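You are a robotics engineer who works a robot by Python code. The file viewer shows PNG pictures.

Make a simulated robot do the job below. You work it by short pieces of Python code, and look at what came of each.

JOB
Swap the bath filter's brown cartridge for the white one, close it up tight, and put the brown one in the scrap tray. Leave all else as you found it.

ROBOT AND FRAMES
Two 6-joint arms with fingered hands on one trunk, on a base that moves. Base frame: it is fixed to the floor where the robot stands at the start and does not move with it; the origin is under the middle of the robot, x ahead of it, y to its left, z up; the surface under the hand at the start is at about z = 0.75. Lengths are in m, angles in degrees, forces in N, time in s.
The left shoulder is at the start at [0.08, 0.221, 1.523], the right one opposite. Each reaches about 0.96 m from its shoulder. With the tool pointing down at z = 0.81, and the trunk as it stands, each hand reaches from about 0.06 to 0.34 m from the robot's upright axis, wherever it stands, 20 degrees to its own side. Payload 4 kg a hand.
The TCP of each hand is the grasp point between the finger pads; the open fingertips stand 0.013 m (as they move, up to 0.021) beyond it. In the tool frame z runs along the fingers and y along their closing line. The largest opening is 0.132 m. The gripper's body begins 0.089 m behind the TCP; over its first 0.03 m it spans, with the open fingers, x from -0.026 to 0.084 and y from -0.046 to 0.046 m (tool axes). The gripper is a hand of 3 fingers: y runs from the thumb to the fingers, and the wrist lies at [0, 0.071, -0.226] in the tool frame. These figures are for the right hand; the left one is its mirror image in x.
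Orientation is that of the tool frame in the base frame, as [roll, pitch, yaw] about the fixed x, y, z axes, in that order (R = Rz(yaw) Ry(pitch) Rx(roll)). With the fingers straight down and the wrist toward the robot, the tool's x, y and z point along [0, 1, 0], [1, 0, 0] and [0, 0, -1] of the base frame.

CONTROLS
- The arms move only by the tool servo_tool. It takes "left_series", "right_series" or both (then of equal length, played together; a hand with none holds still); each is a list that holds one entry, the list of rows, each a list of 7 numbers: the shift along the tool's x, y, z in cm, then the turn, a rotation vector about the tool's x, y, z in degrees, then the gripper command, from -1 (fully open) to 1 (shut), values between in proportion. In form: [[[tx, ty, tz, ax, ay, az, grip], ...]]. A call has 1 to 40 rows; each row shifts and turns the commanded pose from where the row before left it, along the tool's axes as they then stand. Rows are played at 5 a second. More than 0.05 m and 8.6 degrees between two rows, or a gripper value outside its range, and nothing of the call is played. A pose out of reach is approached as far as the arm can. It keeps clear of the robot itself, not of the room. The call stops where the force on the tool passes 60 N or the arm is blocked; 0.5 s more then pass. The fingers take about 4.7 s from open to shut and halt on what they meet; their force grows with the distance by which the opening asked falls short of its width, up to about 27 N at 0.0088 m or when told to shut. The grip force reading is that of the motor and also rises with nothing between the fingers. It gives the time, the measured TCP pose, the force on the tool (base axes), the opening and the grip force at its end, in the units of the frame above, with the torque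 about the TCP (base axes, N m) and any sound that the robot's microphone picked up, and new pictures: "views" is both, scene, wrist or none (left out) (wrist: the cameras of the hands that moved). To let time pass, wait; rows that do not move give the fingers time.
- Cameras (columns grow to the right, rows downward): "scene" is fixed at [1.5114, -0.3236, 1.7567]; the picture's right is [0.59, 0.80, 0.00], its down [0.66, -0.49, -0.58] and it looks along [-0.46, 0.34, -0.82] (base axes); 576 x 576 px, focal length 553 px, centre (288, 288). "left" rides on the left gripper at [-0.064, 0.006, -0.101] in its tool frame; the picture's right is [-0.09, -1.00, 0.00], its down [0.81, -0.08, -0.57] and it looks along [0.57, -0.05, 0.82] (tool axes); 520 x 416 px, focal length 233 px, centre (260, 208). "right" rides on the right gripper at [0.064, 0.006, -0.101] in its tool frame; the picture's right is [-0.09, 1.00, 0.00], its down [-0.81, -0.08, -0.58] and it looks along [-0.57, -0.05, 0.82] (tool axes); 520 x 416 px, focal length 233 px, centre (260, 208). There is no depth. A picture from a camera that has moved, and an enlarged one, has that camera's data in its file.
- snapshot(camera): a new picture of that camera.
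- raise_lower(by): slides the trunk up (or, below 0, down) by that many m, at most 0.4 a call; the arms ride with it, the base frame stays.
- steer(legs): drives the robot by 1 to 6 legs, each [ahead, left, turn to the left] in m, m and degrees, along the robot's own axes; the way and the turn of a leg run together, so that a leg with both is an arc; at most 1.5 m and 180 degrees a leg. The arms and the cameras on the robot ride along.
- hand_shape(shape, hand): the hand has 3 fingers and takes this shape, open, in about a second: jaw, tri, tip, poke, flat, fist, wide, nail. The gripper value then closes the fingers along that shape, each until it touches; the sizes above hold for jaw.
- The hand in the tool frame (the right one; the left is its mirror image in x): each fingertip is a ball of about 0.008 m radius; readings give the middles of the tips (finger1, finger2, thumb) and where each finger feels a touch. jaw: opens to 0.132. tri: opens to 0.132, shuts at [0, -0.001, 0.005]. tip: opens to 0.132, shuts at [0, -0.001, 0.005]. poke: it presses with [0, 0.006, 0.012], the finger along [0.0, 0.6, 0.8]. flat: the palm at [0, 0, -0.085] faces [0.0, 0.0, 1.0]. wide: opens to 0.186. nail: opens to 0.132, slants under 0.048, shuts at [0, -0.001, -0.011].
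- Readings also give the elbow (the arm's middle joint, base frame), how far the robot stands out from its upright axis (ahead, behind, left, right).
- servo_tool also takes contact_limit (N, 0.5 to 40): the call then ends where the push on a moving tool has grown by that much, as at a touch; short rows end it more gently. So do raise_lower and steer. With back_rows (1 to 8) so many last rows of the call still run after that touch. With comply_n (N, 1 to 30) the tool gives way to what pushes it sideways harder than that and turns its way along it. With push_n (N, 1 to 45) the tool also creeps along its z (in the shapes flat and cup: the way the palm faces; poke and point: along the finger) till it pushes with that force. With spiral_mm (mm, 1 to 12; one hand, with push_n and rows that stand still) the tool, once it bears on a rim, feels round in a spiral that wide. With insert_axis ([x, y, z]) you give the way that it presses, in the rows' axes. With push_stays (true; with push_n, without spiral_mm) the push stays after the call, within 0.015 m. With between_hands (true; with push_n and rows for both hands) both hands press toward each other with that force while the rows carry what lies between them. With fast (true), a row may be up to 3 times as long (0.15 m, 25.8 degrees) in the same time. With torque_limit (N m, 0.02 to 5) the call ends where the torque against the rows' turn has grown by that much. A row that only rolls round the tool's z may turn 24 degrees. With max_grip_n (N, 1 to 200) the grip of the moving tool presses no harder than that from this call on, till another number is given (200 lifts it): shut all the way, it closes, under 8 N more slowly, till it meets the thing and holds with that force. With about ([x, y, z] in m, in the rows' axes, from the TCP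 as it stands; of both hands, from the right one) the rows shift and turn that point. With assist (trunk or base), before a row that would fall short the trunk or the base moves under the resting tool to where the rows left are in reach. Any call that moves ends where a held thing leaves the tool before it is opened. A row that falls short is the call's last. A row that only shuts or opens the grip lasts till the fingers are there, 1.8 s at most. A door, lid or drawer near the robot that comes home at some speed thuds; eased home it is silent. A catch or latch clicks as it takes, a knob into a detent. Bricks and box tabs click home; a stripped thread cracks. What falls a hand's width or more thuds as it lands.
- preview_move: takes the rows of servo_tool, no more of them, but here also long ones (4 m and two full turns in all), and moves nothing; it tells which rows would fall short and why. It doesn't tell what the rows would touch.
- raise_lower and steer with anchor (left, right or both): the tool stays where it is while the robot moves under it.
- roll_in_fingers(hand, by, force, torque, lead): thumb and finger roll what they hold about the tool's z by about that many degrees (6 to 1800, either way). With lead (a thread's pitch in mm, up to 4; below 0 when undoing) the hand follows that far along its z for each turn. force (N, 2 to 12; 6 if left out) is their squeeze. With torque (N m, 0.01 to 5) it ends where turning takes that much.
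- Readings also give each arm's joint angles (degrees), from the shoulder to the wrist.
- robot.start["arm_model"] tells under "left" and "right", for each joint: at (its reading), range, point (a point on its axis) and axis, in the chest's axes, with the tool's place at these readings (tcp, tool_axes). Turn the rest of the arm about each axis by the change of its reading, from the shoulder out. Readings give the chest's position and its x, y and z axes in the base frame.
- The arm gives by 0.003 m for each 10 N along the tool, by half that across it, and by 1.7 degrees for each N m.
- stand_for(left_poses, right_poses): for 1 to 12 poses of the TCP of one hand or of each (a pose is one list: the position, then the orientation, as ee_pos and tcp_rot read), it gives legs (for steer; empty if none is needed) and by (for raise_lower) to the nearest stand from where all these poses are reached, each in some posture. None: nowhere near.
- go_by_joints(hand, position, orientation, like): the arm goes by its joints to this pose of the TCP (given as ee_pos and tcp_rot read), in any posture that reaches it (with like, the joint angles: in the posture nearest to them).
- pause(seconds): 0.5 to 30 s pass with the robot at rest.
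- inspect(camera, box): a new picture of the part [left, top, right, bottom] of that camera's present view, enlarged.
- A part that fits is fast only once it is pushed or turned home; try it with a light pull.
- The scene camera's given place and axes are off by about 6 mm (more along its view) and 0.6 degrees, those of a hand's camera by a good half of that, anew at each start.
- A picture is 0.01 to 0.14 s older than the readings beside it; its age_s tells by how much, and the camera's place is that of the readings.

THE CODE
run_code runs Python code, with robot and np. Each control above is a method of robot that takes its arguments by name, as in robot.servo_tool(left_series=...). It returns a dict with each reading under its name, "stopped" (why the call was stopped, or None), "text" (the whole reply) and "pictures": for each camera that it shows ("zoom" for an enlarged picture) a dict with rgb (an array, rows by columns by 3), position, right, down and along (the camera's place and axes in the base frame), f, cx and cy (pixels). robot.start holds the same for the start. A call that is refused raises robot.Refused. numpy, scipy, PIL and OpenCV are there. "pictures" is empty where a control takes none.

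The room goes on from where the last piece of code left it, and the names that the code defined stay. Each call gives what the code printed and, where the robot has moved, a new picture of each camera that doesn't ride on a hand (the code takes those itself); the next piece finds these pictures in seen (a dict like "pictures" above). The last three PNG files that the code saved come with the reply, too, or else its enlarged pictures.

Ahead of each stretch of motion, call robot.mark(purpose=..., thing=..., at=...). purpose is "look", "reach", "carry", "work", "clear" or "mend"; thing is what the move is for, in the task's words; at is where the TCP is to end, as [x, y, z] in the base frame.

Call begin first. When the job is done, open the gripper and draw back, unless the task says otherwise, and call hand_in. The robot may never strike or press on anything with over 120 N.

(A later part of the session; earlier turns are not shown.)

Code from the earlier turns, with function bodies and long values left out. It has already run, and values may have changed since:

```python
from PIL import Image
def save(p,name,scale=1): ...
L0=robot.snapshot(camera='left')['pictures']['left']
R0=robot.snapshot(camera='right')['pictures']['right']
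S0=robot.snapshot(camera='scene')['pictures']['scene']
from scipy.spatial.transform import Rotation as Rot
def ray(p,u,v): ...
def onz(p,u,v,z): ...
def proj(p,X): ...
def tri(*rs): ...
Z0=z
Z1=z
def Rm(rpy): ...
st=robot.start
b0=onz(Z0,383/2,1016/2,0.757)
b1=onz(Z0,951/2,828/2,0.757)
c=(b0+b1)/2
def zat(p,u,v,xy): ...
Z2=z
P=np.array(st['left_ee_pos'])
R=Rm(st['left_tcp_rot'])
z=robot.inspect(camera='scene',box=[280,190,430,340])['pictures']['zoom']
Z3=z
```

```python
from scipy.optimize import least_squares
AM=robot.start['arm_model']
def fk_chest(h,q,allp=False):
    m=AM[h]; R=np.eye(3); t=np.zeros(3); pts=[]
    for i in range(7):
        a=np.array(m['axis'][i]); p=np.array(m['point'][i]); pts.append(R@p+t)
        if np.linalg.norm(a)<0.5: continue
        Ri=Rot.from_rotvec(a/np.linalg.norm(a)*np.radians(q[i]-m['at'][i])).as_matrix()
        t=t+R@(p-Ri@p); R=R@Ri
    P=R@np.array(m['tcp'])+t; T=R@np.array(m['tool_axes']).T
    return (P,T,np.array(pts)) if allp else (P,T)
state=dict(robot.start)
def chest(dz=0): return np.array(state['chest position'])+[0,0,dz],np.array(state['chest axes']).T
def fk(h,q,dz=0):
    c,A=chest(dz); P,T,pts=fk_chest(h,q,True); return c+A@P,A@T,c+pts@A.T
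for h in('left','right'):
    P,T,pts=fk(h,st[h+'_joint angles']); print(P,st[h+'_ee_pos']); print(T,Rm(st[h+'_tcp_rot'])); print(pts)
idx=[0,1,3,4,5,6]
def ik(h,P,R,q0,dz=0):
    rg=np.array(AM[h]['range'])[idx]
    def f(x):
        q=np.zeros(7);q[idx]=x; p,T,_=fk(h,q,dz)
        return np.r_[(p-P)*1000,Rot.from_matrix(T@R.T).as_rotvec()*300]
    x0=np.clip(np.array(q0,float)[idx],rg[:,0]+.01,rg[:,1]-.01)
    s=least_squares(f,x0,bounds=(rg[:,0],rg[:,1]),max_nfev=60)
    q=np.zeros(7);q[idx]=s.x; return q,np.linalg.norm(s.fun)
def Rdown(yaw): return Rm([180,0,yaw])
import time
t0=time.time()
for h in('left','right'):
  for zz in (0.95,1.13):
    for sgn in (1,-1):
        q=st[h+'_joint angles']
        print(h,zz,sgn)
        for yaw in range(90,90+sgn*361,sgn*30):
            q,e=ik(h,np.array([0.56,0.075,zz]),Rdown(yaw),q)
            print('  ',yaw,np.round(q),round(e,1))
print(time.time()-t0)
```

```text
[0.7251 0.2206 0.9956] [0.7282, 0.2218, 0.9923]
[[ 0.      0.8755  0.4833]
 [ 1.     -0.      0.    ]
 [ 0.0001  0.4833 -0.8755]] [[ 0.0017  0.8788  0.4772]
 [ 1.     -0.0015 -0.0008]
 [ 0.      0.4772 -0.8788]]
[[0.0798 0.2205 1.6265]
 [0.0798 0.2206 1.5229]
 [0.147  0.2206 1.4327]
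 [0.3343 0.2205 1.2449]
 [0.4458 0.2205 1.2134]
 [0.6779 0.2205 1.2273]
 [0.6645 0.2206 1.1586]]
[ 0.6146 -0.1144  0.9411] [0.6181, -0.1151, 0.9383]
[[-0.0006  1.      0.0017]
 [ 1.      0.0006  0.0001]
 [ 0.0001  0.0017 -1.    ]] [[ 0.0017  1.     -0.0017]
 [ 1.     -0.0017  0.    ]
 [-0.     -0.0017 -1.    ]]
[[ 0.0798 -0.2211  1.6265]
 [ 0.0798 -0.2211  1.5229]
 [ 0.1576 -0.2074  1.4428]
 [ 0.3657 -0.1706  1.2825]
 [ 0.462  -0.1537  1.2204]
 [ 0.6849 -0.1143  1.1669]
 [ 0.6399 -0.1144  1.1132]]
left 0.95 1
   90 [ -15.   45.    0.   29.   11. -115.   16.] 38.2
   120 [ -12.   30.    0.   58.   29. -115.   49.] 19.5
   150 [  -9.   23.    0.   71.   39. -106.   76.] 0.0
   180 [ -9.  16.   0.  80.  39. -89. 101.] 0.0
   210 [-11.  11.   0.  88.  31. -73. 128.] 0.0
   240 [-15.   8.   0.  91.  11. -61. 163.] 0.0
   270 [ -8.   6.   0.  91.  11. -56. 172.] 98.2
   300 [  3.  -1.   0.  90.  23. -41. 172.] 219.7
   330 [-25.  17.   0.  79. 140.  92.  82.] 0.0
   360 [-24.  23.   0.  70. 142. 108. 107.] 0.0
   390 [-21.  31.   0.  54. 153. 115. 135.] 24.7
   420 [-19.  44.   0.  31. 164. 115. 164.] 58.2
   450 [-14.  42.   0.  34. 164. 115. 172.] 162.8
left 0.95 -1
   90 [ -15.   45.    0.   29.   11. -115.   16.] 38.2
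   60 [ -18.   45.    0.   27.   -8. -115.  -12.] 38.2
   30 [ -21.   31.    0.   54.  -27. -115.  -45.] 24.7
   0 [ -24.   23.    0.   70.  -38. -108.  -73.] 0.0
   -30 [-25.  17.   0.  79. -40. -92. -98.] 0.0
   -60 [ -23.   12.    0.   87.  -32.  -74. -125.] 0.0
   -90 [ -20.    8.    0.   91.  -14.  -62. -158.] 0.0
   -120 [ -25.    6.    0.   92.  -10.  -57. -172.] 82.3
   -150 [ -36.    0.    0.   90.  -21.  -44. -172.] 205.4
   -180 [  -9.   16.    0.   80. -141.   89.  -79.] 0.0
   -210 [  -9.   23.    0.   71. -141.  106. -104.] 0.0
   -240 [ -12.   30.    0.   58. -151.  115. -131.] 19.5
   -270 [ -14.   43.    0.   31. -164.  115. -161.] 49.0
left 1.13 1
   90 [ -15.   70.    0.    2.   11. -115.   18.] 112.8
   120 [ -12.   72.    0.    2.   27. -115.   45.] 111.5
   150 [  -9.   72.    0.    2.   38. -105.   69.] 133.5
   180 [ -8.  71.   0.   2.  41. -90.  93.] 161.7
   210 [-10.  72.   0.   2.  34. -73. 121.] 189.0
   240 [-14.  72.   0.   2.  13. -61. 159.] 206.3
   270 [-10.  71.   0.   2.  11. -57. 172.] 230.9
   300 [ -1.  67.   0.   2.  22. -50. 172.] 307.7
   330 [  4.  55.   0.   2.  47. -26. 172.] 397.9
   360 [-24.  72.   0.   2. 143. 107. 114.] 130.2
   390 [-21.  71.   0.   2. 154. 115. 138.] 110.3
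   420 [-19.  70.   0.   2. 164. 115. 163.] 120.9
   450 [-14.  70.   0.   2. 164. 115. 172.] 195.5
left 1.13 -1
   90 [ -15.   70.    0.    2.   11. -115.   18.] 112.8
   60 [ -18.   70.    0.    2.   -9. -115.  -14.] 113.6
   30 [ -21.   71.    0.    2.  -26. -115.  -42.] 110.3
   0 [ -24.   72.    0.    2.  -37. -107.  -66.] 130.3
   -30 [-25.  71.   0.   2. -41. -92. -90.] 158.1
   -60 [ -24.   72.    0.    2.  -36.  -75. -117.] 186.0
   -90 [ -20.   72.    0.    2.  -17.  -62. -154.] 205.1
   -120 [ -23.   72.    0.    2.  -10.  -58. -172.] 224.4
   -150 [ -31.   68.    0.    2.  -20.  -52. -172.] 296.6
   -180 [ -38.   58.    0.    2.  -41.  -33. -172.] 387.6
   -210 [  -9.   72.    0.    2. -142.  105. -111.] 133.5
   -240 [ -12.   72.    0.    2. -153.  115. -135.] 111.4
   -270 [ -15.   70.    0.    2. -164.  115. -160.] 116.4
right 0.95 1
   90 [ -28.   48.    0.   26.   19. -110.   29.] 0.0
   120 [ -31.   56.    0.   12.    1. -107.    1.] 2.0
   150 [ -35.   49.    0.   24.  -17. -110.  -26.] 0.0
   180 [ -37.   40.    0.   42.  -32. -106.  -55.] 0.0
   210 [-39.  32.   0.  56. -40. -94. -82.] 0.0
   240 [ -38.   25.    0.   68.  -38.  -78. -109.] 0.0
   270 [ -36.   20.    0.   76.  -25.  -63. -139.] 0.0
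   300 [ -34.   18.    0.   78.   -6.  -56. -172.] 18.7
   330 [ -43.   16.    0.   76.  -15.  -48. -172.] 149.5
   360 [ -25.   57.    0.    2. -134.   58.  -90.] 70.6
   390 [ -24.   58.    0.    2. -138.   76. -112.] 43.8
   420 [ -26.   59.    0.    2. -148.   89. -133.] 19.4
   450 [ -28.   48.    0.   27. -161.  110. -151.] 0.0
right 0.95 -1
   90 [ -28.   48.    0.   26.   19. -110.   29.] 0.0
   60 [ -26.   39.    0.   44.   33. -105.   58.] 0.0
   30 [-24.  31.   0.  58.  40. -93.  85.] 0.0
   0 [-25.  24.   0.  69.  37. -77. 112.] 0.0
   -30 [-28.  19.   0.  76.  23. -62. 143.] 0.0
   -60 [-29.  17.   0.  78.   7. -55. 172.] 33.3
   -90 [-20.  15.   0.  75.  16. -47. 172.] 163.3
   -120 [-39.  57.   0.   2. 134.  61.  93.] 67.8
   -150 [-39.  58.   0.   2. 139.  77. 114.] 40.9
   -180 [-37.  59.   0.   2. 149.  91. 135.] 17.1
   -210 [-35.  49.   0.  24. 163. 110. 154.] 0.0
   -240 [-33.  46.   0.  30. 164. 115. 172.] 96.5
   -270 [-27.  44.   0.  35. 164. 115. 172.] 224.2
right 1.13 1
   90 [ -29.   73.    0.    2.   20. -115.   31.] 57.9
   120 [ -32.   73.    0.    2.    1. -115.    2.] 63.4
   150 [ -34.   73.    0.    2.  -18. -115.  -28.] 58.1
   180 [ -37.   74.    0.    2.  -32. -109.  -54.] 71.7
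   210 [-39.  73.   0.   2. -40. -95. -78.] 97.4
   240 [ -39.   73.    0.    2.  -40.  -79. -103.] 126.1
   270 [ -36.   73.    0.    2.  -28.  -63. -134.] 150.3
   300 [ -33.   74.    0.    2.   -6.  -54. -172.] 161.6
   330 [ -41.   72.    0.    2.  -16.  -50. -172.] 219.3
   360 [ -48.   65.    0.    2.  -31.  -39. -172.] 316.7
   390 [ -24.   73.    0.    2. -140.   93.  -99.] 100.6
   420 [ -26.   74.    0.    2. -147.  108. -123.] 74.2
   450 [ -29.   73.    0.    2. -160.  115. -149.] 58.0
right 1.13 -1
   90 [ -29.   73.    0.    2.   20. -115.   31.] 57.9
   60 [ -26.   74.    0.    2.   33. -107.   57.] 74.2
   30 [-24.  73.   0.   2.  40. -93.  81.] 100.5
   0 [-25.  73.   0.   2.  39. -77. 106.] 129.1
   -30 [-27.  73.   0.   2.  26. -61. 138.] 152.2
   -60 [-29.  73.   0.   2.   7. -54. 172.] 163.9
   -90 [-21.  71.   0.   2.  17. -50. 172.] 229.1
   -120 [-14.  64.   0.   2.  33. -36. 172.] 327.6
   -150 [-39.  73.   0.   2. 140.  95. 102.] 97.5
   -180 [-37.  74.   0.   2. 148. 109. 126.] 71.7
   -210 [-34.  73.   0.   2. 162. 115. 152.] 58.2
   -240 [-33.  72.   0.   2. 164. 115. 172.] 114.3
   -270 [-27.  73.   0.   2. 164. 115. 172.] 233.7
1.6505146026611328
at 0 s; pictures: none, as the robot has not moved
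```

```python
import cv2
def circ3(c,r,n=90,ax=(0,0,1)):
    ax=np.array(ax,float);ax/=np.linalg.norm(ax); a=np.cross(ax,[1,0,0] if abs(ax[0])<.9 else [0,1,0]);a/=np.linalg.norm(a);b=np.cross(ax,a)
    t=np.linspace(0,2*np.pi,n); return np.array(c)+r*(np.outer(np.cos(t),a)+np.outer(np.sin(t),b))
def draw(p,curves,scale=1,col=(255,255,0)):
    im=cv2.resize(np.asarray(p['rgb']).astype(np.uint8),None,fx=scale,fy=scale,interpolation=cv2.INTER_CUBIC).copy()
    for cu in curves:
        uv=proj(p,np.atleast_2d(cu))*scale-0.5
        if len(uv)==1: cv2.circle(im,tuple(int(round(x)) for x in uv[0]),3,col,1,cv2.LINE_AA)
        else: cv2.polylines(im,[np.round(uv*16).astype(np.int32)],False,col,1,cv2.LINE_AA,4)
    return im
TZ={}
for h,fn in(('left','a.png'),('right','b.png')):
    P=np.array(st[h+'_ee_pos']);R=Rm(st[h+'_tcp_rot']); p0=L0 if h=='left' else R0
    ims=[]
    tips=[P+R@np.array(t) for t in st[h+'_fingertips']]
    for k,X in enumerate(tips):
        u,v=proj(p0,X); u=int(u);v=int(v)
        z=robot.inspect(camera=h,box=[u-45,v-45,u+45,v+45])['pictures']['zoom']; TZ[h,k]=z
        ims.append(draw(z,[circ3(X,0.008,ax=X-p0['position']),X]))
        print(h,k,proj(z,X),z['rgb'].shape,z['f'])
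    Image.fromarray(np.hstack(ims)).save(fn)
z=robot.inspect(camera='scene',box=[480,480,576,576])['pictures']['zoom']; save(z,'c.png')
```

```text
left 0 [263.6402 211.8835] (416, 520, 3) 1075.2
left 1 [263.0067 209.0349] (416, 520, 3) 1075.2
left 2 [262.5899 208.8768] (416, 520, 3) 1075.2
right 0 [261.0869 209.8341] (416, 520, 3) 1075.2
right 1 [264.3448 208.7359] (416, 520, 3) 1075.2
right 2 [261.1816 210.0563] (416, 520, 3) 1075.2
at 0 s; pictures: a.png, b.png, c.png
```

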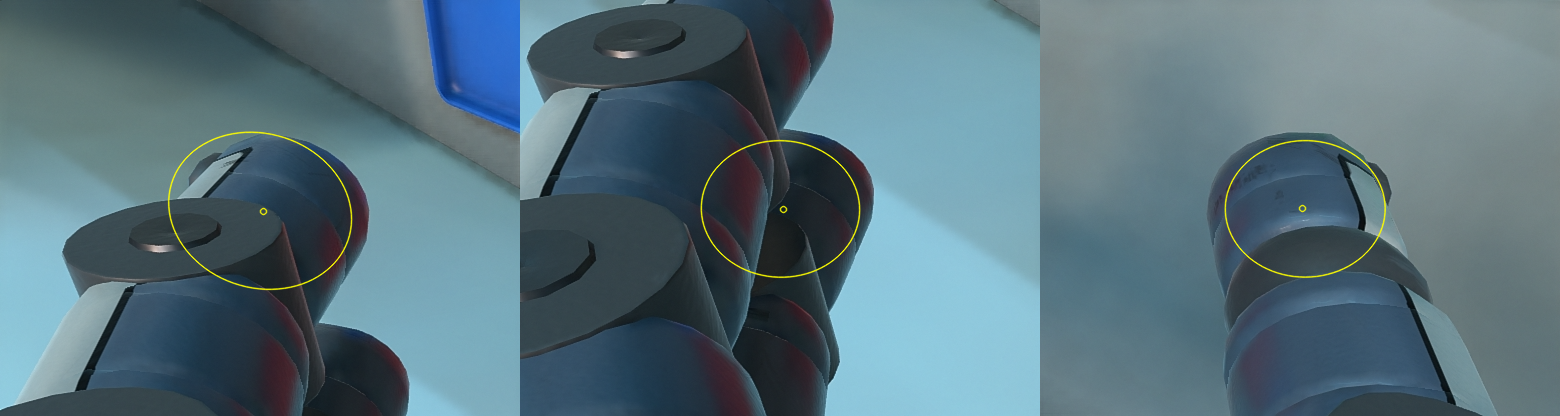

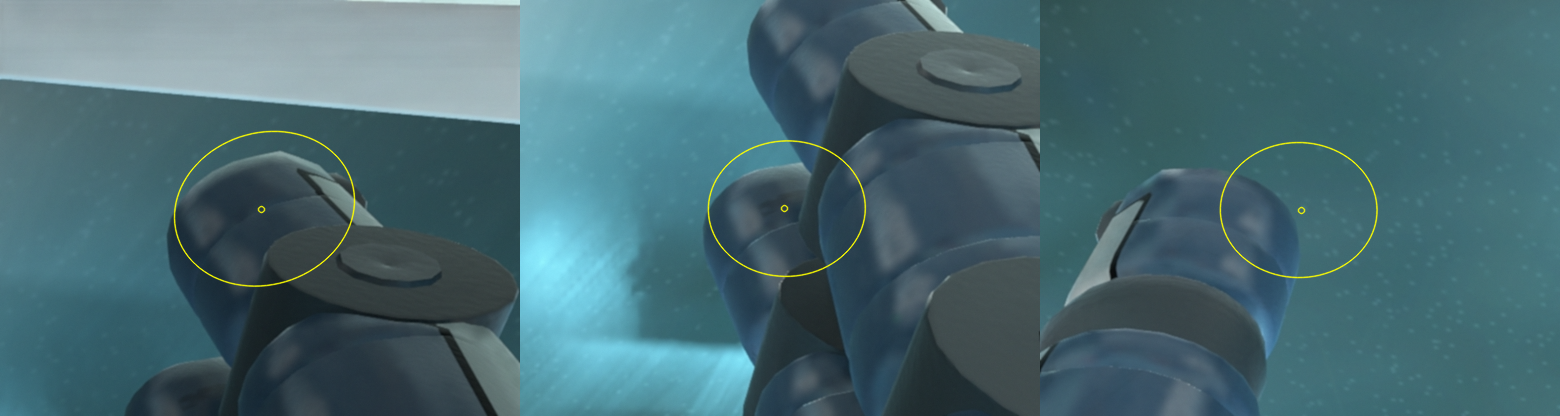

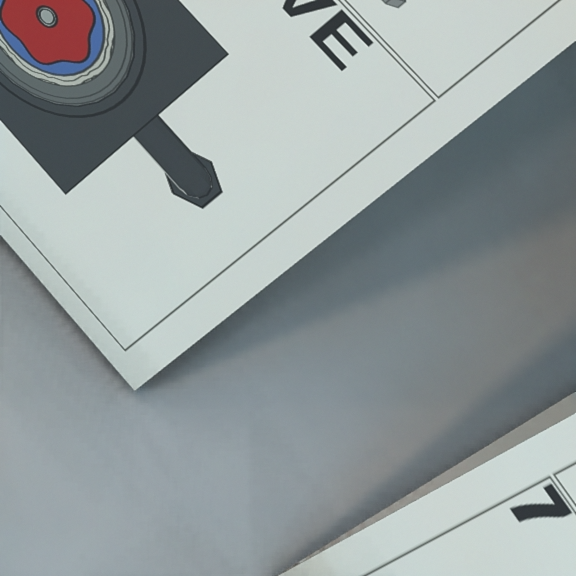

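```python
def zoom(cam,u,v,half):
    W,H=(576,576) if cam=='scene' else (520,416)
    hw=half if cam=='scene' else int(half*1.25)
    u=int(min(max(u,hw),W-hw)); v=int(min(max(v,half),H-half))
    return robot.inspect(camera=cam,box=[u-hw,v-half,u+hw,v+half])['pictures']['zoom']
Z4=zoom('scene',258,196,48); save(Z4,'a.png',2)
LA=zoom('left',425,120,76); LB=zoom('left',215,108,96)
Image.fromarray(np.vstack([draw(LA,[],2),draw(LB,[],2)])).save('b.png')
RA=zoom('right',275,95,56); RB=zoom('right',60,95,40)
Image.fromarray(np.vstack([draw(RA,[],2),draw(RB,[],2)])).save('c.png')
```

```text
at 0 s; pictures: a.png, b.png, c.png
```

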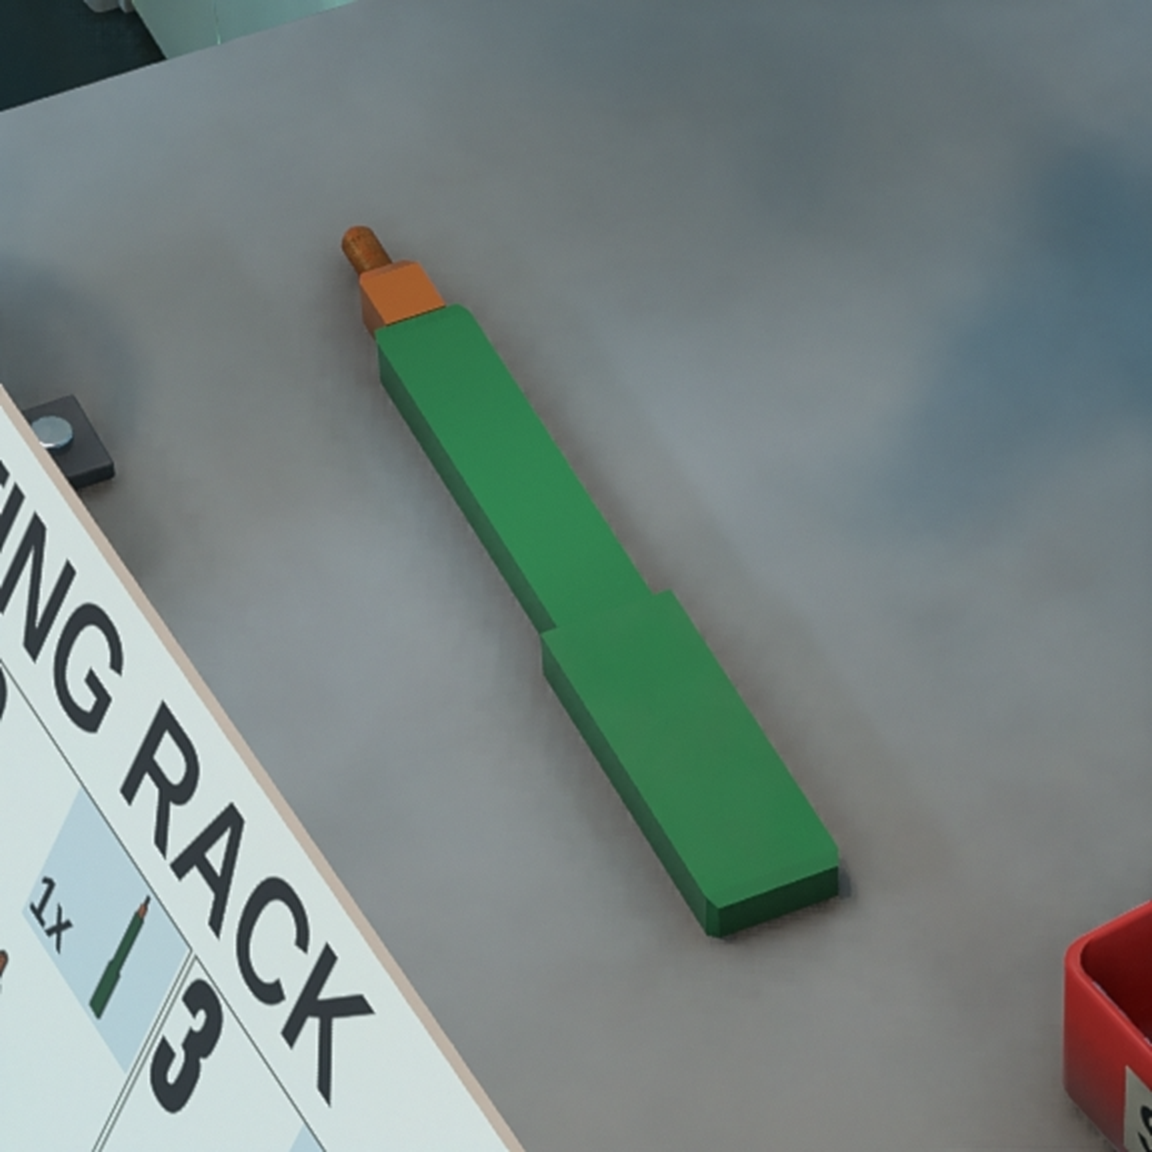

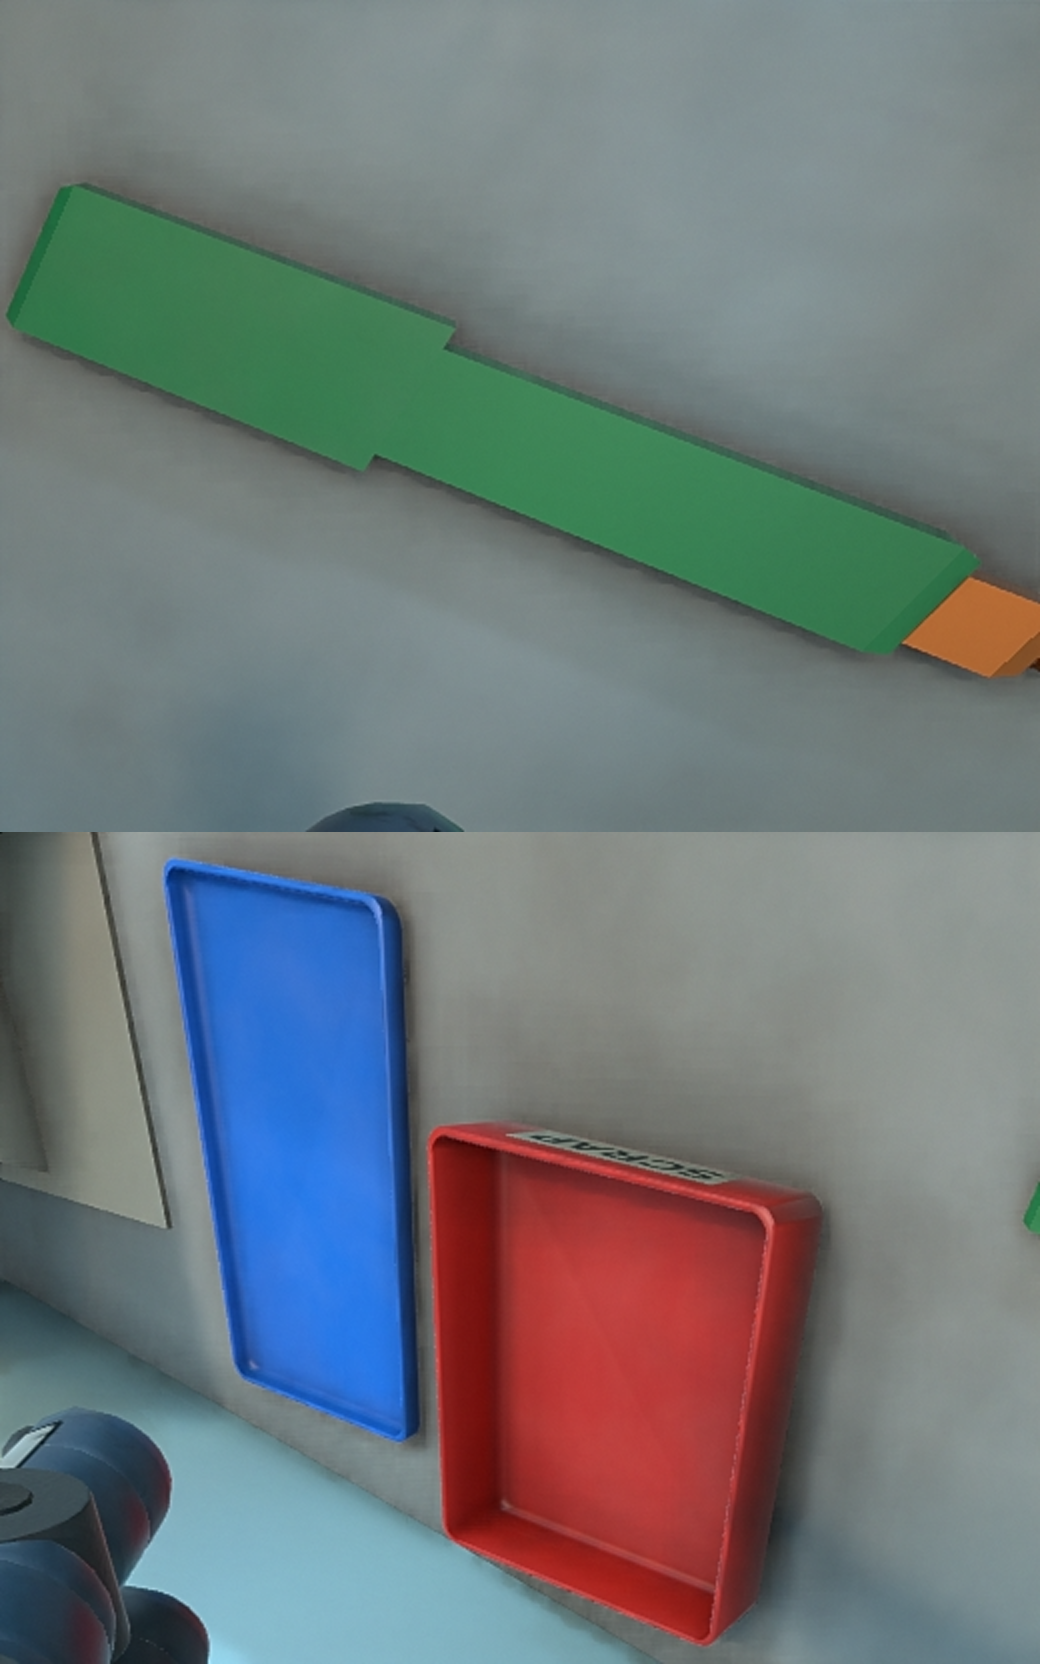

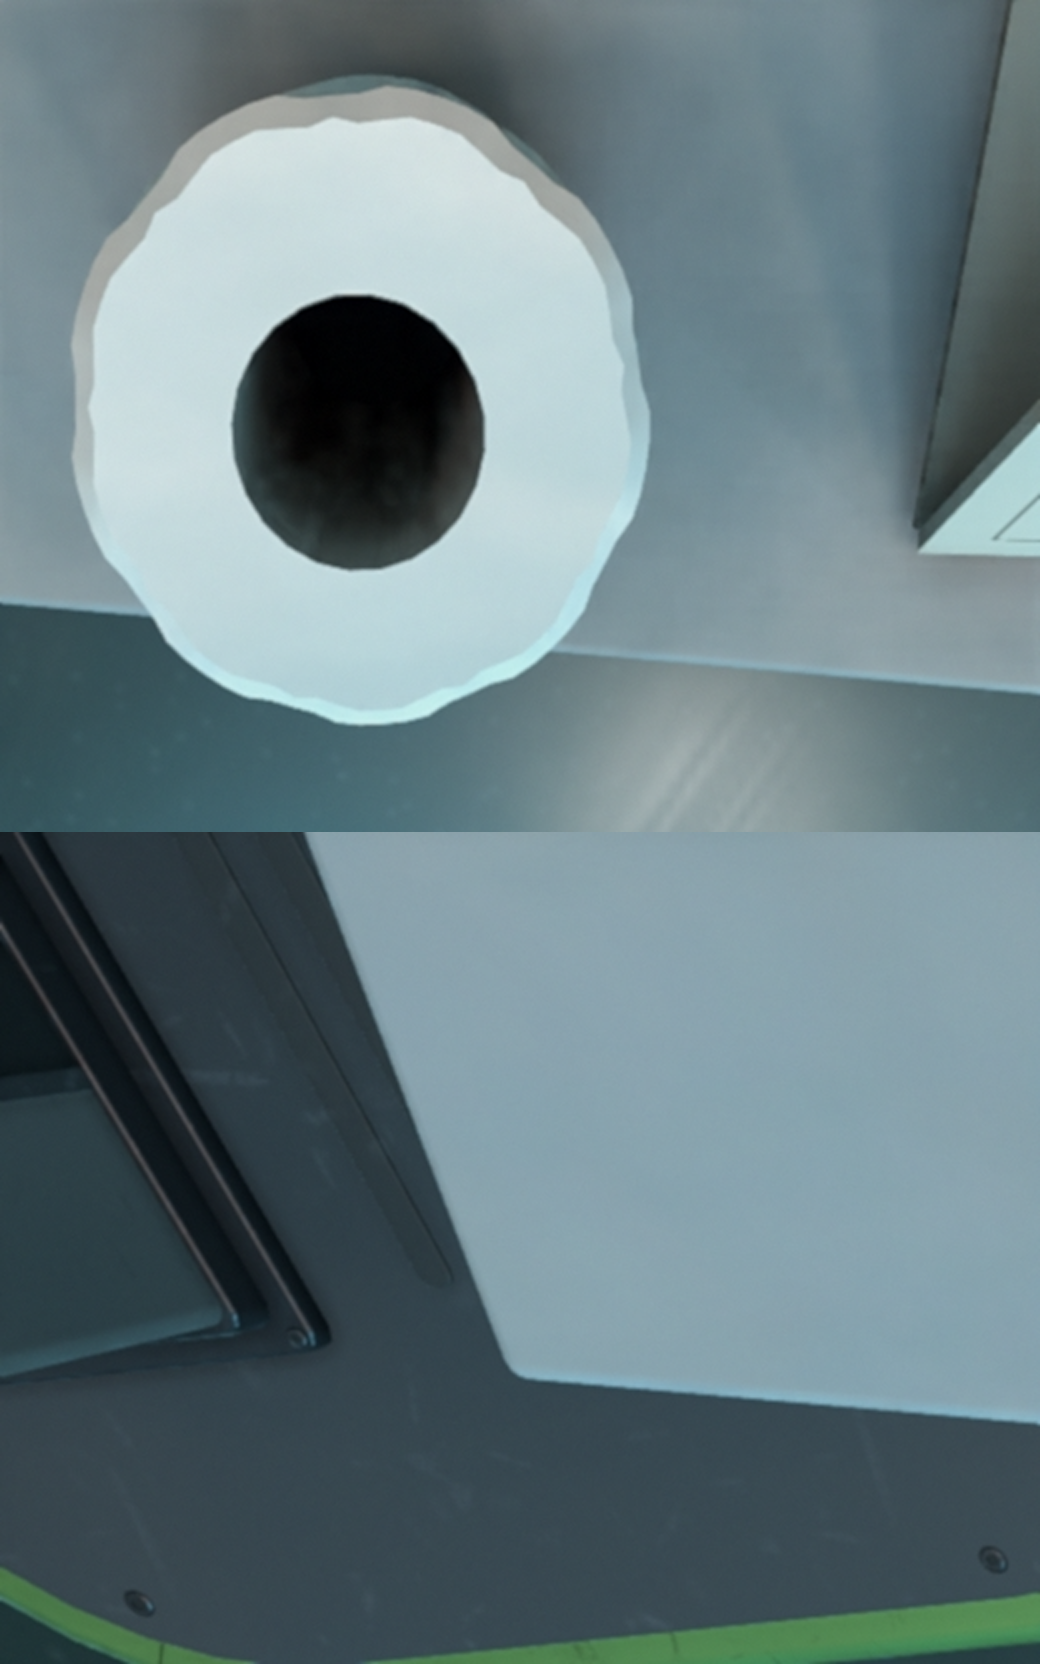

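```python
CAL={k:np.zeros(6) for k in('scene','left','right')}
def cor(p,cam,x=None):
    x=CAL[cam] if x is None else x
    A=np.array([p['right'],p['down'],p['along']]).T
    B=A@Rot.from_rotvec(np.radians(x[3:])).as_matrix()
    q=dict(p); q['position']=np.array(p['position'])+A@x[:3]/1000; q['right'],q['down'],q['along']=B.T; return q
pairs={'s1':[('scene',Z4,541,633),('left',LA,453,329)],'s2':[('scene',Z4,671,590),('left',LA,364,471)],
't0':[('scene',Z3,151,287),('left',LB,768,379)],'t1':[('scene',Z3,400,561),('left',LB,436,305)],'t2':[('scene',Z3,803,335),('left',LB,449,706)],'t3':[('scene',Z3,541,87),('left',LB,710,808)],
'b0':[('scene',Z3,330,820),('left',LB,381,68)],'b1':[('scene',Z3,546,1078),('left',LB,170,33)],'b3':[('scene',Z3,846,533),('left',LB,402,605)],
'w':[('scene',Z1,492,512),('right',RA,359,436)],'tc':[('scene',Z1,90,236),('right',RB,515,544)],'bc':[('scene',S0,301.4,538.6),('right',RA,919,552)]}
nomt={'right':np.array([[.0122,.0742,.005],[-.0122,.0742,.005],[0,-.0751,.0042]])}; nomt['left']=nomt['right']*[-1,1,1]
TIP={h:[np.array(st[h+'_ee_pos'])+Rm(st[h+'_tcp_rot'])@t for t in nomt[h]] for h in('left','right')}
edge={('left',0):[(368,215),(345,165),(290,137)],('left',1):[(353,192),(332,148),(280,130)],('left',2):[(167,210),(195,152),(260,132)],
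('right',0):[(167,240),(195,183),(265,153)],('right',1):[(183,235),(205,187),(270,164)],('right',2):[(259,245),(232,192),(160,168)]}
sct=[(Z2,'left',0,789,873),(Z2,'left',1,902,821),(Z2,'left',2,424,776),(Z1,'right',0,462,480),(Z1,'right',1,344,538)]
extra=[]
def res(x,show=False):
    C={'scene':x[:6],'left':x[6:12],'right':x[12:18]}; rt=x[18]
    r=list(x[:6]/[5,5,9,.5,.5,.5])+list(x[6:12]/[3,3,4,.3,.3,.3])+list(x[12:18]/[3,3,4,.3,.3,.3])+[(rt-8.5)/.4]
    PT={}
    for n,ob in pairs.items():
        rs=[ray(cor(p,c,C[c]),u/2,v/2) for c,p,u,v in ob]; X,e=tri(*rs); PT[n]=X
        for o,d in rs: r+=list(np.cross(X-o,d)*1000/.5)
        if show: print(n,X,np.round(np.array(e)*1000,2))
    for g in(['s1','s2'],['t0','t1','t2','t3'],['b0','b1','b3']):
        zs=np.array([PT[n][2] for n in g]); r+=list((zs-zs.mean())*1000/1.0)
    r.append((PT['tc'][2]-0.75)*1000/3); r.append((PT['bc'][2]-PT['tc'][2]-.004)*1000/2)
    for (h,k),es in edge.items():
        for u,v in es:
            o,d=ray(cor(TZ[h,k],h,C[h]),u,v); e=np.linalg.norm(np.cross(TIP[h][k]-o,d))*1000-rt; r.append(e/.4)
            if show: print(h,k,round(e,2),end='; ')
    for p,h,k,u,v in sct:
        o,d=ray(cor(p,'scene',C['scene']),u/2,v/2); e=np.cross(TIP[h][k]-o,d)*1000; r+=list(e/1.0)
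        if show: print(h,k,e)
    for f in extra: r+=list(f(C,PT,show))
    return np.array(r)
x0=np.zeros(19);x0[18]=8.5
s=least_squares(res,x0); print(s.x,s.cost); res(s.x,True)
XC=s.x; CAL.update(scene=XC[:6],left=XC[6:12],right=XC[12:18])
def sc(p): return cor(p,'scene')
for tz in(0.745,0.75,0.755):
    b0=onz(sc(Z0),383/2,1016/2,tz+.007);b1=onz(sc(Z0),951/2,828/2,tz+.007);c=(b0+b1)/2
    print(tz,c,[zat(sc(Z0),u/2,v/2,c)[0] for u,v in((518,146),(551,313),(569,405),(575,430))],onz(sc(Z1),300,429,tz))
```

```text
[ -1.5947  -1.4833 -13.5347   0.3281  -0.0184  -0.2652  -0.108    0.1955
  -1.8718  -0.1963   0.1051  -0.1162   4.6011  -3.2307   8.4545   0.359
   0.0888   0.0842   8.4957] 34.658471660420915
s1 [0.6668 0.1946 0.7608] [0.21 0.21]
s2 [0.6715 0.2244 0.7596] [0.07 0.07]
t0 [0.8244 0.2148 0.7884] [1.01 1.01]
t1 [0.9521 0.2122 0.7862] [0.64 0.64]
t2 [0.9568 0.3667 0.7873] [0.7 0.7]
t3 [0.8283 0.3696 0.7863] [0.01 0.01]
b0 [0.9975 0.1499 0.7571] [1.17 1.17]
b1 [1.1012 0.1453 0.7565] [0.3 0.3]
b3 [1.0075 0.3439 0.7582] [0.59 0.59]
w [ 0.6217 -0.0815  0.851 ] [0.21 0.21]
tc [ 0.4005 -0.087   0.7516] [0.13 0.13]
bc [ 0.7006 -0.1209  0.7543] [0.1 0.1]
left 0 0.15; left 0 -0.31; left 0 -1.03; left 1 0.02; left 1 0.63; left 1 0.23; left 2 0.19; left 2 0.17; left 2 0.32; right 0 0.03; right 0 -0.15; right 0 -0.54; right 1 -0.23; right 1 0.26; right 1 0.32; right 2 -0.22; right 2 -0.14; right 2 0.3; left 0 [0.0543 0.4986 0.3077]
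left 1 [-0.4071  0.175   0.5254]
left 2 [-0.3349  0.2174  0.4963]
right 0 [-0.9759  0.3243  1.0496]
right 1 [ 0.3009  0.0762 -0.2782]
0.745 [0.5348 0.0833 0.752 ] [array([0.5347, 0.0829, 0.9556]), array([0.5347, 0.083 , 0.9158]), array([0.5347, 0.083 , 0.893 ]), array([0.5348, 0.0832, 0.8867])] [ 0.6165 -0.0799  0.745 ]
0.75 [0.5397 0.0813 0.757 ] [array([0.5395, 0.0809, 0.9596]), array([0.5395, 0.081 , 0.92  ]), array([0.5396, 0.081 , 0.8973]), array([0.5396, 0.0812, 0.891 ])] [ 0.6209 -0.0812  0.75  ]
0.755 [0.5445 0.0792 0.762 ] [array([0.5443, 0.0789, 0.9636]), array([0.5444, 0.079 , 0.9242]), array([0.5444, 0.079 , 0.9016]), array([0.5445, 0.0792, 0.8954])] [ 0.6253 -0.0824  0.755 ]
at 0 s; pictures: none, as the robot has not moved
```

```python
S=sc(S0)
B0=onz(S,150.7,269.3,0.754);B1=onz(S,232,419,0.754); e=(B1-B0)/np.linalg.norm(B1-B0)
def onplane(p,u,v,X,n):
    o,d=ray(p,u,v); return o+d*((X-o)@n)/(d@n)
T0=onplane(S,196,160,B0,e);T1=onplane(S,301,314,B1,e); print('board',B0,B1,T0,T1,onz(S,316,376,.753))
print('table',onz(S,107.5,189.7,.75),onz(sc(Z2),494,343,.75),onz(S,415,262,.75))
print('stick',onz(sc(Z4),178,114,.756),onz(sc(Z4),357,452,.76),onz(sc(Z4),419,431,.76))
C0=onz(S,346.5,364,.754);C1=onz(S,502.5,545,.754); e=(C1-C0)/np.linalg.norm(C1-C0); print('board2',C0,onplane(S,426,250,C0,e))
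F=np.array([0.5396,0.081])
def ikm(h,P,R,dz=0):
    best=None
    for j5,j7 in((-30,-100),(30,100),(0,0)):
        q,e=ik(h,np.array(P),R,[-20,25,0,70,j5,-90,j7],dz)
        if best is None or e<best[1]-1e-3: best=(q,e)
        if e<0.01: break
    return best
def yawmap(h,P,dz):
    s=''
    for yaw in range(-180,180,10):
        q,e=ikm(h,P,Rdown(yaw),dz); s+=('#' if q[3]>25 and abs(q[5])<112 and abs(q[6])<168 else '+') if e<0.5 else '.'
    return s
print(' '*34+''.join(f'{y:<9d}' for y in range(-180,180,90)))
for dz in(0,0.06):
  for h in('left','right'):
    for n,P in dict(f87=[*F,.87],f95=[*F,.95],f106=[*F,1.06],f113=[*F,1.13],white=[.622,-.081,.825],white2=[.622,-.081,1.05],tray=[.89,.29,.83],bowlp=[.6,.36,.9],capp=[.55,.3,.765],capr=[.47,-.02,.765]).items():
        print(f'{dz:5} {h:6} {n:20} ',yawmap(h,P,dz))
```

```text
board [ 0.7004 -0.1208  0.754 ] [ 1.1175 -0.1673  0.754 ] [0.7173 0.0305 1.0153] [ 1.1339 -0.02    1.0121] [1.1406 0.0201 0.753 ]
table [ 0.399  -0.0866  0.75  ] [0.5042 0.4855 0.75  ] [1.0437 0.3905 0.75  ]
stick [0.535  0.2341 0.756 ] [0.7503 0.18   0.76  ] [0.7558 0.2072 0.76  ]
board2 [1.1565 0.0871 0.754 ] [1.159  0.2368 1.0164]
                                  -180     -90      0        90       
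    0 left   f87                   #######.+##############++++++#######
    0 left   f95                   #######.+##########+............+###
    0 left   f106                  #######..########..................#
    0 left   f113                  +#####+..######+....................
    0 left   white                 ....................................
    0 left   white2                ######.+###########++.......++######
    0 left   tray                  ....................................
    0 left   bowlp                 ##########..#############+......+###
    0 left   capp                  .+########.########+................
    0 left   capr                  ######.##########..............+####
    0 right  f87                   ..##########.+##########............
    0 right  f95                   ############.+############++......++
    0 right  f106                  ...#########..#########.............
    0 right  f113                  ....+#######..#######+..............
    0 right  white                 ...+######++######..................
    0 right  white2                +#########..#########+..............
    0 right  tray                  ....................................
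    0 right  bowlp                 ....................................
    0 right  capp                  ....................................
    0 right  capr                  ############.###########+..........+
 0.06 left   f87                   #######.############+.........+#####
 0.06 left   f95                   #######.+############+.......+######
 0.06 left   f106                  #######.+#########...............+##
 0.06 left   f113                  #######..#######+..................#
 0.06 left   white                 ....................................
 0.06 left   white2                ######.+##########.............+####
 0.06 left   tray                  ....................................
 0.06 left   bowlp                 .#########++#########...............
 0.06 left   capp                  ........++.++.......................
 0.06 left   capr                  ..+###+###+.........................
 0.06 right  f87                   ......######.######+................
 0.06 right  f95                   +###########.+###########+..........
 0.06 right  f106                  .+##########.+##########+...........
 0.06 right  f113                  ...#########..########+.............
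 0.06 right  white                 ....................................
 0.06 right  white2                ##########..###########...........+#
 0.06 right  tray                  ....................................
 0.06 right  bowlp                 ....................................
 0.06 right  capp                  ....................................
 0.06 right  capr                  ......+#####+#####+.................
at 0 s; pictures: none, as the robot has not moved
```

```python
cen=onz(sc(Z0),518/2,147/2,.9595)
for u,v in[(495,80),(592,88),(631,150),(555,212),(440,204),(408,146)]:
    d=onz(sc(Z0),u/2,v/2,.9595)-cen; print(np.degrees(np.arctan2(d[1],d[0])).round(1),np.linalg.norm(d).round(4))
def G(op): return float(np.clip(1-2*op/0.132,-1,1))
grip={'left':-1.,'right':-1.}
def pose(h): return np.array(state[h+'_ee_pos']),Rm(state[h+'_tcp_rot'])
def upd(r):
    state.update({k:v for k,v in r.items() if k!='pictures'}); return r
def show(r,hs=('left','right')):
    print('t',r['time_s'],'stopped',r['stopped'],'trunk',r.get('trunk travel left (down, up)'),{k:v for k,v in r.items() if 'sound' in k or 'heard' in k})
    for h in hs: print(' ',h,{k[len(h)+1:]:v for k,v in r.items() if k.startswith(h+'_') and k[len(h)+1:] not in('elbow','shape')})
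def torows(P0,R0_,Ps,Rs,gs):
    rows=[];p=P0;R=R0_
    for P,Q,g in zip(Ps,Rs,gs):
        rows.append([*(R.T@(P-p)*100),*Rot.from_matrix(R.T@Q).as_rotvec(degrees=True),g]);p=P;R=Q
    return [[float(x) for x in r] for r in rows]
def ease(n,a=.25):
    t=(np.arange(n)+.5)/n; v=np.minimum(1,np.minimum(t,1-t)/a); return np.cumsum(v)/v.sum()
def curve(pts,rad=.03):
    pts=[np.array(p,float) for p in pts]; out=[pts[0]]
    rads=rad if hasattr(rad,'__len__') else [rad]*(len(pts)-2)
    for i in range(1,len(pts)-1):
        a,b,c=pts[i-1:i+2]; la=np.linalg.norm(b-a);lc=np.linalg.norm(c-b)
        ra=min(rads[i-1],la*(1 if i==1 else .5));rc=min(rads[i-1],lc*(1 if i==len(pts)-2 else .5))
        A=b+(a-b)/la*ra;C=b+(c-b)/lc*rc
        out+=[(1-t)**2*A+2*t*(1-t)*b+t*t*C for t in np.linspace(0,1,15)]
    out.append(pts[-1]); out=np.array(out); s=np.r_[0,np.cumsum(np.linalg.norm(np.diff(out,axis=0),axis=1)+1e-12)]
    return (lambda u:np.stack([np.interp(np.asarray(u)*s[-1],s,out[:,k]) for k in range(3)],-1)),s[-1]
def plan(h,pts,R=None,op=None,g=None,v=.18,rad=.03,n=None,start=None):
    P0,Q0=pose(h) if start is None else start; R=Q0 if R is None else R
    f,L=curve([P0]+list(pts),rad); w=Rot.from_matrix(R@Q0.T).as_rotvec()
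    if n is None: n=max(2,int(np.ceil(max(L/(v*.2),np.degrees(np.linalg.norm(w))/8.3)/.75)))
    u=ease(n); gg=G(op) if op is not None else (grip[h] if g is None else g)
    return torows(P0,Q0,f(u),[Rot.from_rotvec(w*x).as_matrix()@Q0 for x in u],[gg]*n)
def play(left=None,right=None,quiet=False,**kw):
    a={}
    if left and right:
        n=max(len(left),len(right)); left=left+[[0]*6+[left[-1][6]]]*(n-len(left)); right=right+[[0]*6+[right[-1][6]]]*(n-len(right))
    if left: a['left_series']=[left]
    if right: a['right_series']=[right]
    r=upd(robot.servo_tool(**a,**kw))
    if left: grip['left']=left[-1][6]
    if right: grip['right']=right[-1][6]
    if not quiet: show(r,[h for h,x in(('left',left),('right',right)) if x])
    return r
n=24;u=ease(n)
P0,Q0=pose('left'); f,_=curve([P0,[.56,.30,1.02]])
lrows=torows(P0,Q0,f(u),[Rm([151.5+28.5*x,0,89.9-144.9*x]) for x in u],[G(.065)]*n)
rrows=plan('right',[[.585,-.07,1.01],[*F,1.01]],Rdown(-40),op=.066,n=n,rad=.06)
print(robot.preview_move(left_series=[lrows],right_series=[rrows])['text'])
z=zoom('scene',366,368,48); save(z,'a.png',2)
```

```text
162.3 0.021
109.1 0.0213
51.5 0.0215
-10.5 0.021
-73.6 0.021
-126.9 0.0208
right hand would fall short: row 2, 3, 4, 5, 6, 7, 8, 9, 10, 11, 12, 13, 14, 15, 16, 17, 18, 19, 20, 22 (row 2: joint 5 at its end (1 is at the shoulder); short by 0.003 m and 1.0 degrees; another posture of the arm reaches the last pose; with assist the robot looks for a place from which the rows are in reach)
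left fingertips at the last pose, as now bent (base frame): [[0.491, 0.266, 1.015], [0.505, 0.246, 1.015], [0.62, 0.342, 1.016]]
right fingertips at the last pose, as now bent (base frame): [[0.5, 0.017, 1.007], [0.481, 0.032, 1.007], [0.586, 0.139, 1.008]]
at 0 s; pictures: scene, a.png
```

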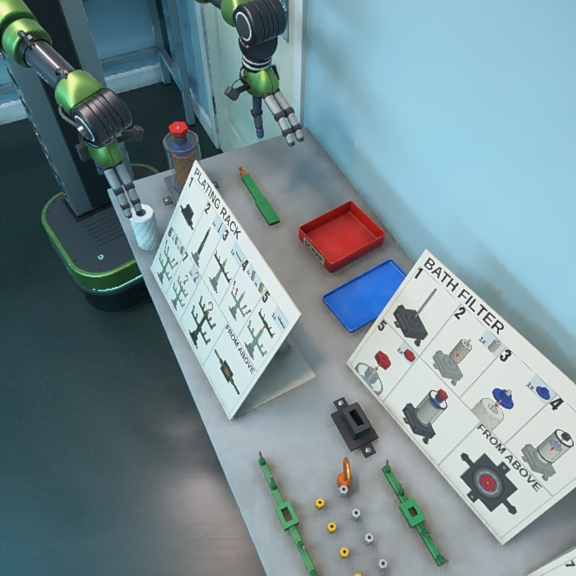

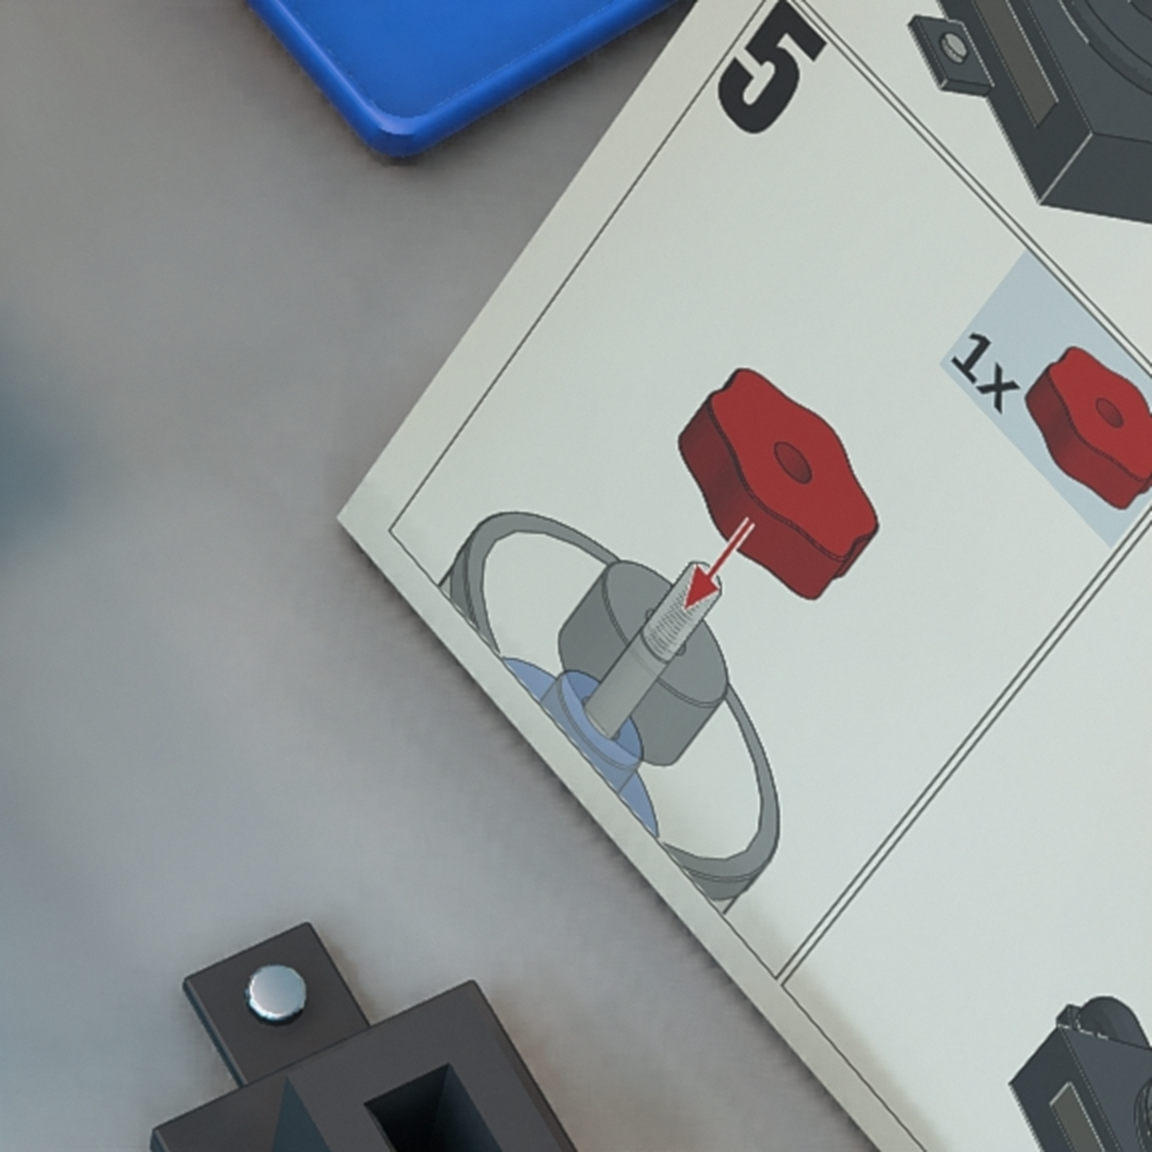

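```python
def chk(h,rows,dz=0,start=None,q0=None,pr=True):
    p,R=pose(h) if start is None else start; q=state[h+'_joint angles'] if q0 is None else q0; worst=0
    for i,r in enumerate(rows):
        p=p+R@np.array(r[:3])/100; R=R@Rot.from_rotvec(r[3:6],degrees=True).as_matrix()
        q=np.array(q,float); q[3]=max(q[3],30); q,e=ik(h,p,R,q,dz); worst=max(worst,e)
        if pr: print(i+1,p,np.round(q),round(e,1))
    return worst
P0,Q0=pose('right'); f,_=curve([P0,[.575,-.04,1.005],[*F,1.005]],.07)
rrows=torows(P0,Q0,f(u),[Rm([180-12*np.sin(np.pi*min(1,x/.8)),0,89.9-131.4*x]) for x in u],[G(.064)]*n)
chk('right',rrows)
print(max(np.linalg.norm(r[3:6]) for r in rrows),max(np.linalg.norm(r[3:6]) for r in lrows))
print(robot.preview_move(left_series=[lrows],right_series=[rrows])['text'])
```

```text
1 [ 0.6177 -0.1144  0.9389] [ -10.   46.    0.   29.    7. -114.   11.] 0.0
2 [ 0.6164 -0.1122  0.9409] [ -10.   45.    0.   32.    9. -115.   13.] 1.2
3 [ 0.6143 -0.1085  0.9441] [ -10.   43.    0.   35.   11. -115.   17.] 5.4
4 [ 0.6114 -0.1034  0.9487] [ -10.   41.    0.   39.   13. -115.   22.] 10.0
5 [ 0.6076 -0.0968  0.9545] [ -11.   38.    0.   47.   16. -115.   30.] 13.2
6 [ 0.603  -0.0888  0.9617] [ -12.   33.    0.   56.   20. -115.   39.] 12.2
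7 [ 0.598  -0.0798  0.9692] [ -13.   30.    0.   64.   22. -115.   48.] 6.0
8 [ 0.593  -0.0703  0.9761] [ -14.   28.    0.   69.   25. -114.   57.] 0.0
9 [ 0.5881 -0.0603  0.9824] [ -15.   26.    0.   72.   26. -112.   66.] 0.0
10 [ 0.5833 -0.0499  0.988 ] [ -17.   26.    0.   74.   27. -109.   75.] 0.0
11 [ 0.5786 -0.039   0.9928] [ -18.   25.    0.   76.   29. -106.   83.] 0.0
12 [ 0.574  -0.0278  0.9968] [ -19.   25.    0.   78.   30. -103.   91.] 0.0
13 [ 0.5696 -0.0162  1.    ] [ -19.   24.    0.   79.   31. -100.   99.] 0.0
14 [ 0.5654 -0.0044  1.0024] [-20.  23.   0.  80.  32. -96. 106.] 0.0
15 [0.5614 0.0076 1.004 ] [-21.  22.   0.  82.  32. -92. 113.] 0.0
16 [0.5576 0.0197 1.0048] [-21.  21.   0.  84.  32. -87. 120.] 0.0
17 [0.5539 0.032  1.005 ] [-22.  19.   0.  86.  32. -82. 126.] 0.0
18 [0.5504 0.0442 1.005 ] [-24.  18.   0.  88.  29. -77. 134.] 0.0
19 [0.5471 0.0555 1.005 ] [-26.  17.   0.  89.  24. -73. 142.] 0.0
20 [0.5444 0.0647 1.005 ] [-28.  17.   0.  89.  20. -71. 149.] 0.0
21 [0.5423 0.0718 1.005 ] [-29.  17.   0.  89.  17. -69. 155.] 0.0
22 [0.5408 0.0769 1.005 ] [-30.  16.   0.  89.  14. -68. 159.] 0.0
23 [0.5399 0.08   1.005 ] [-31.  17.   0.  89.  13. -68. 161.] 0.0
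24 [0.5396 0.081  1.005 ] [-31.  17.   0.  89.  12. -68. 162.] 0.0
7.736151246723981 8.203981906195585
right hand would fall short: row 2, 3, 4, 5, 6, 7, 8, 9, 10, 11, 12, 13, 14, 15, 16, 17, 18, 19, 20, 22 (row 2: joint 5 at its end (1 is at the shoulder); short by 0.004 m and 2.0 degrees; another posture of the arm reaches the last pose; with assist the robot looks for a place from which the rows are in reach)
left fingertips at the last pose, as now bent (base frame): [[0.491, 0.266, 1.015], [0.505, 0.246, 1.015], [0.62, 0.342, 1.016]]
right fingertips at the last pose, as now bent (base frame): [[0.497, 0.018, 1.002], [0.479, 0.034, 1.002], [0.587, 0.138, 1.003]]
at 0 s; pictures: scene
```

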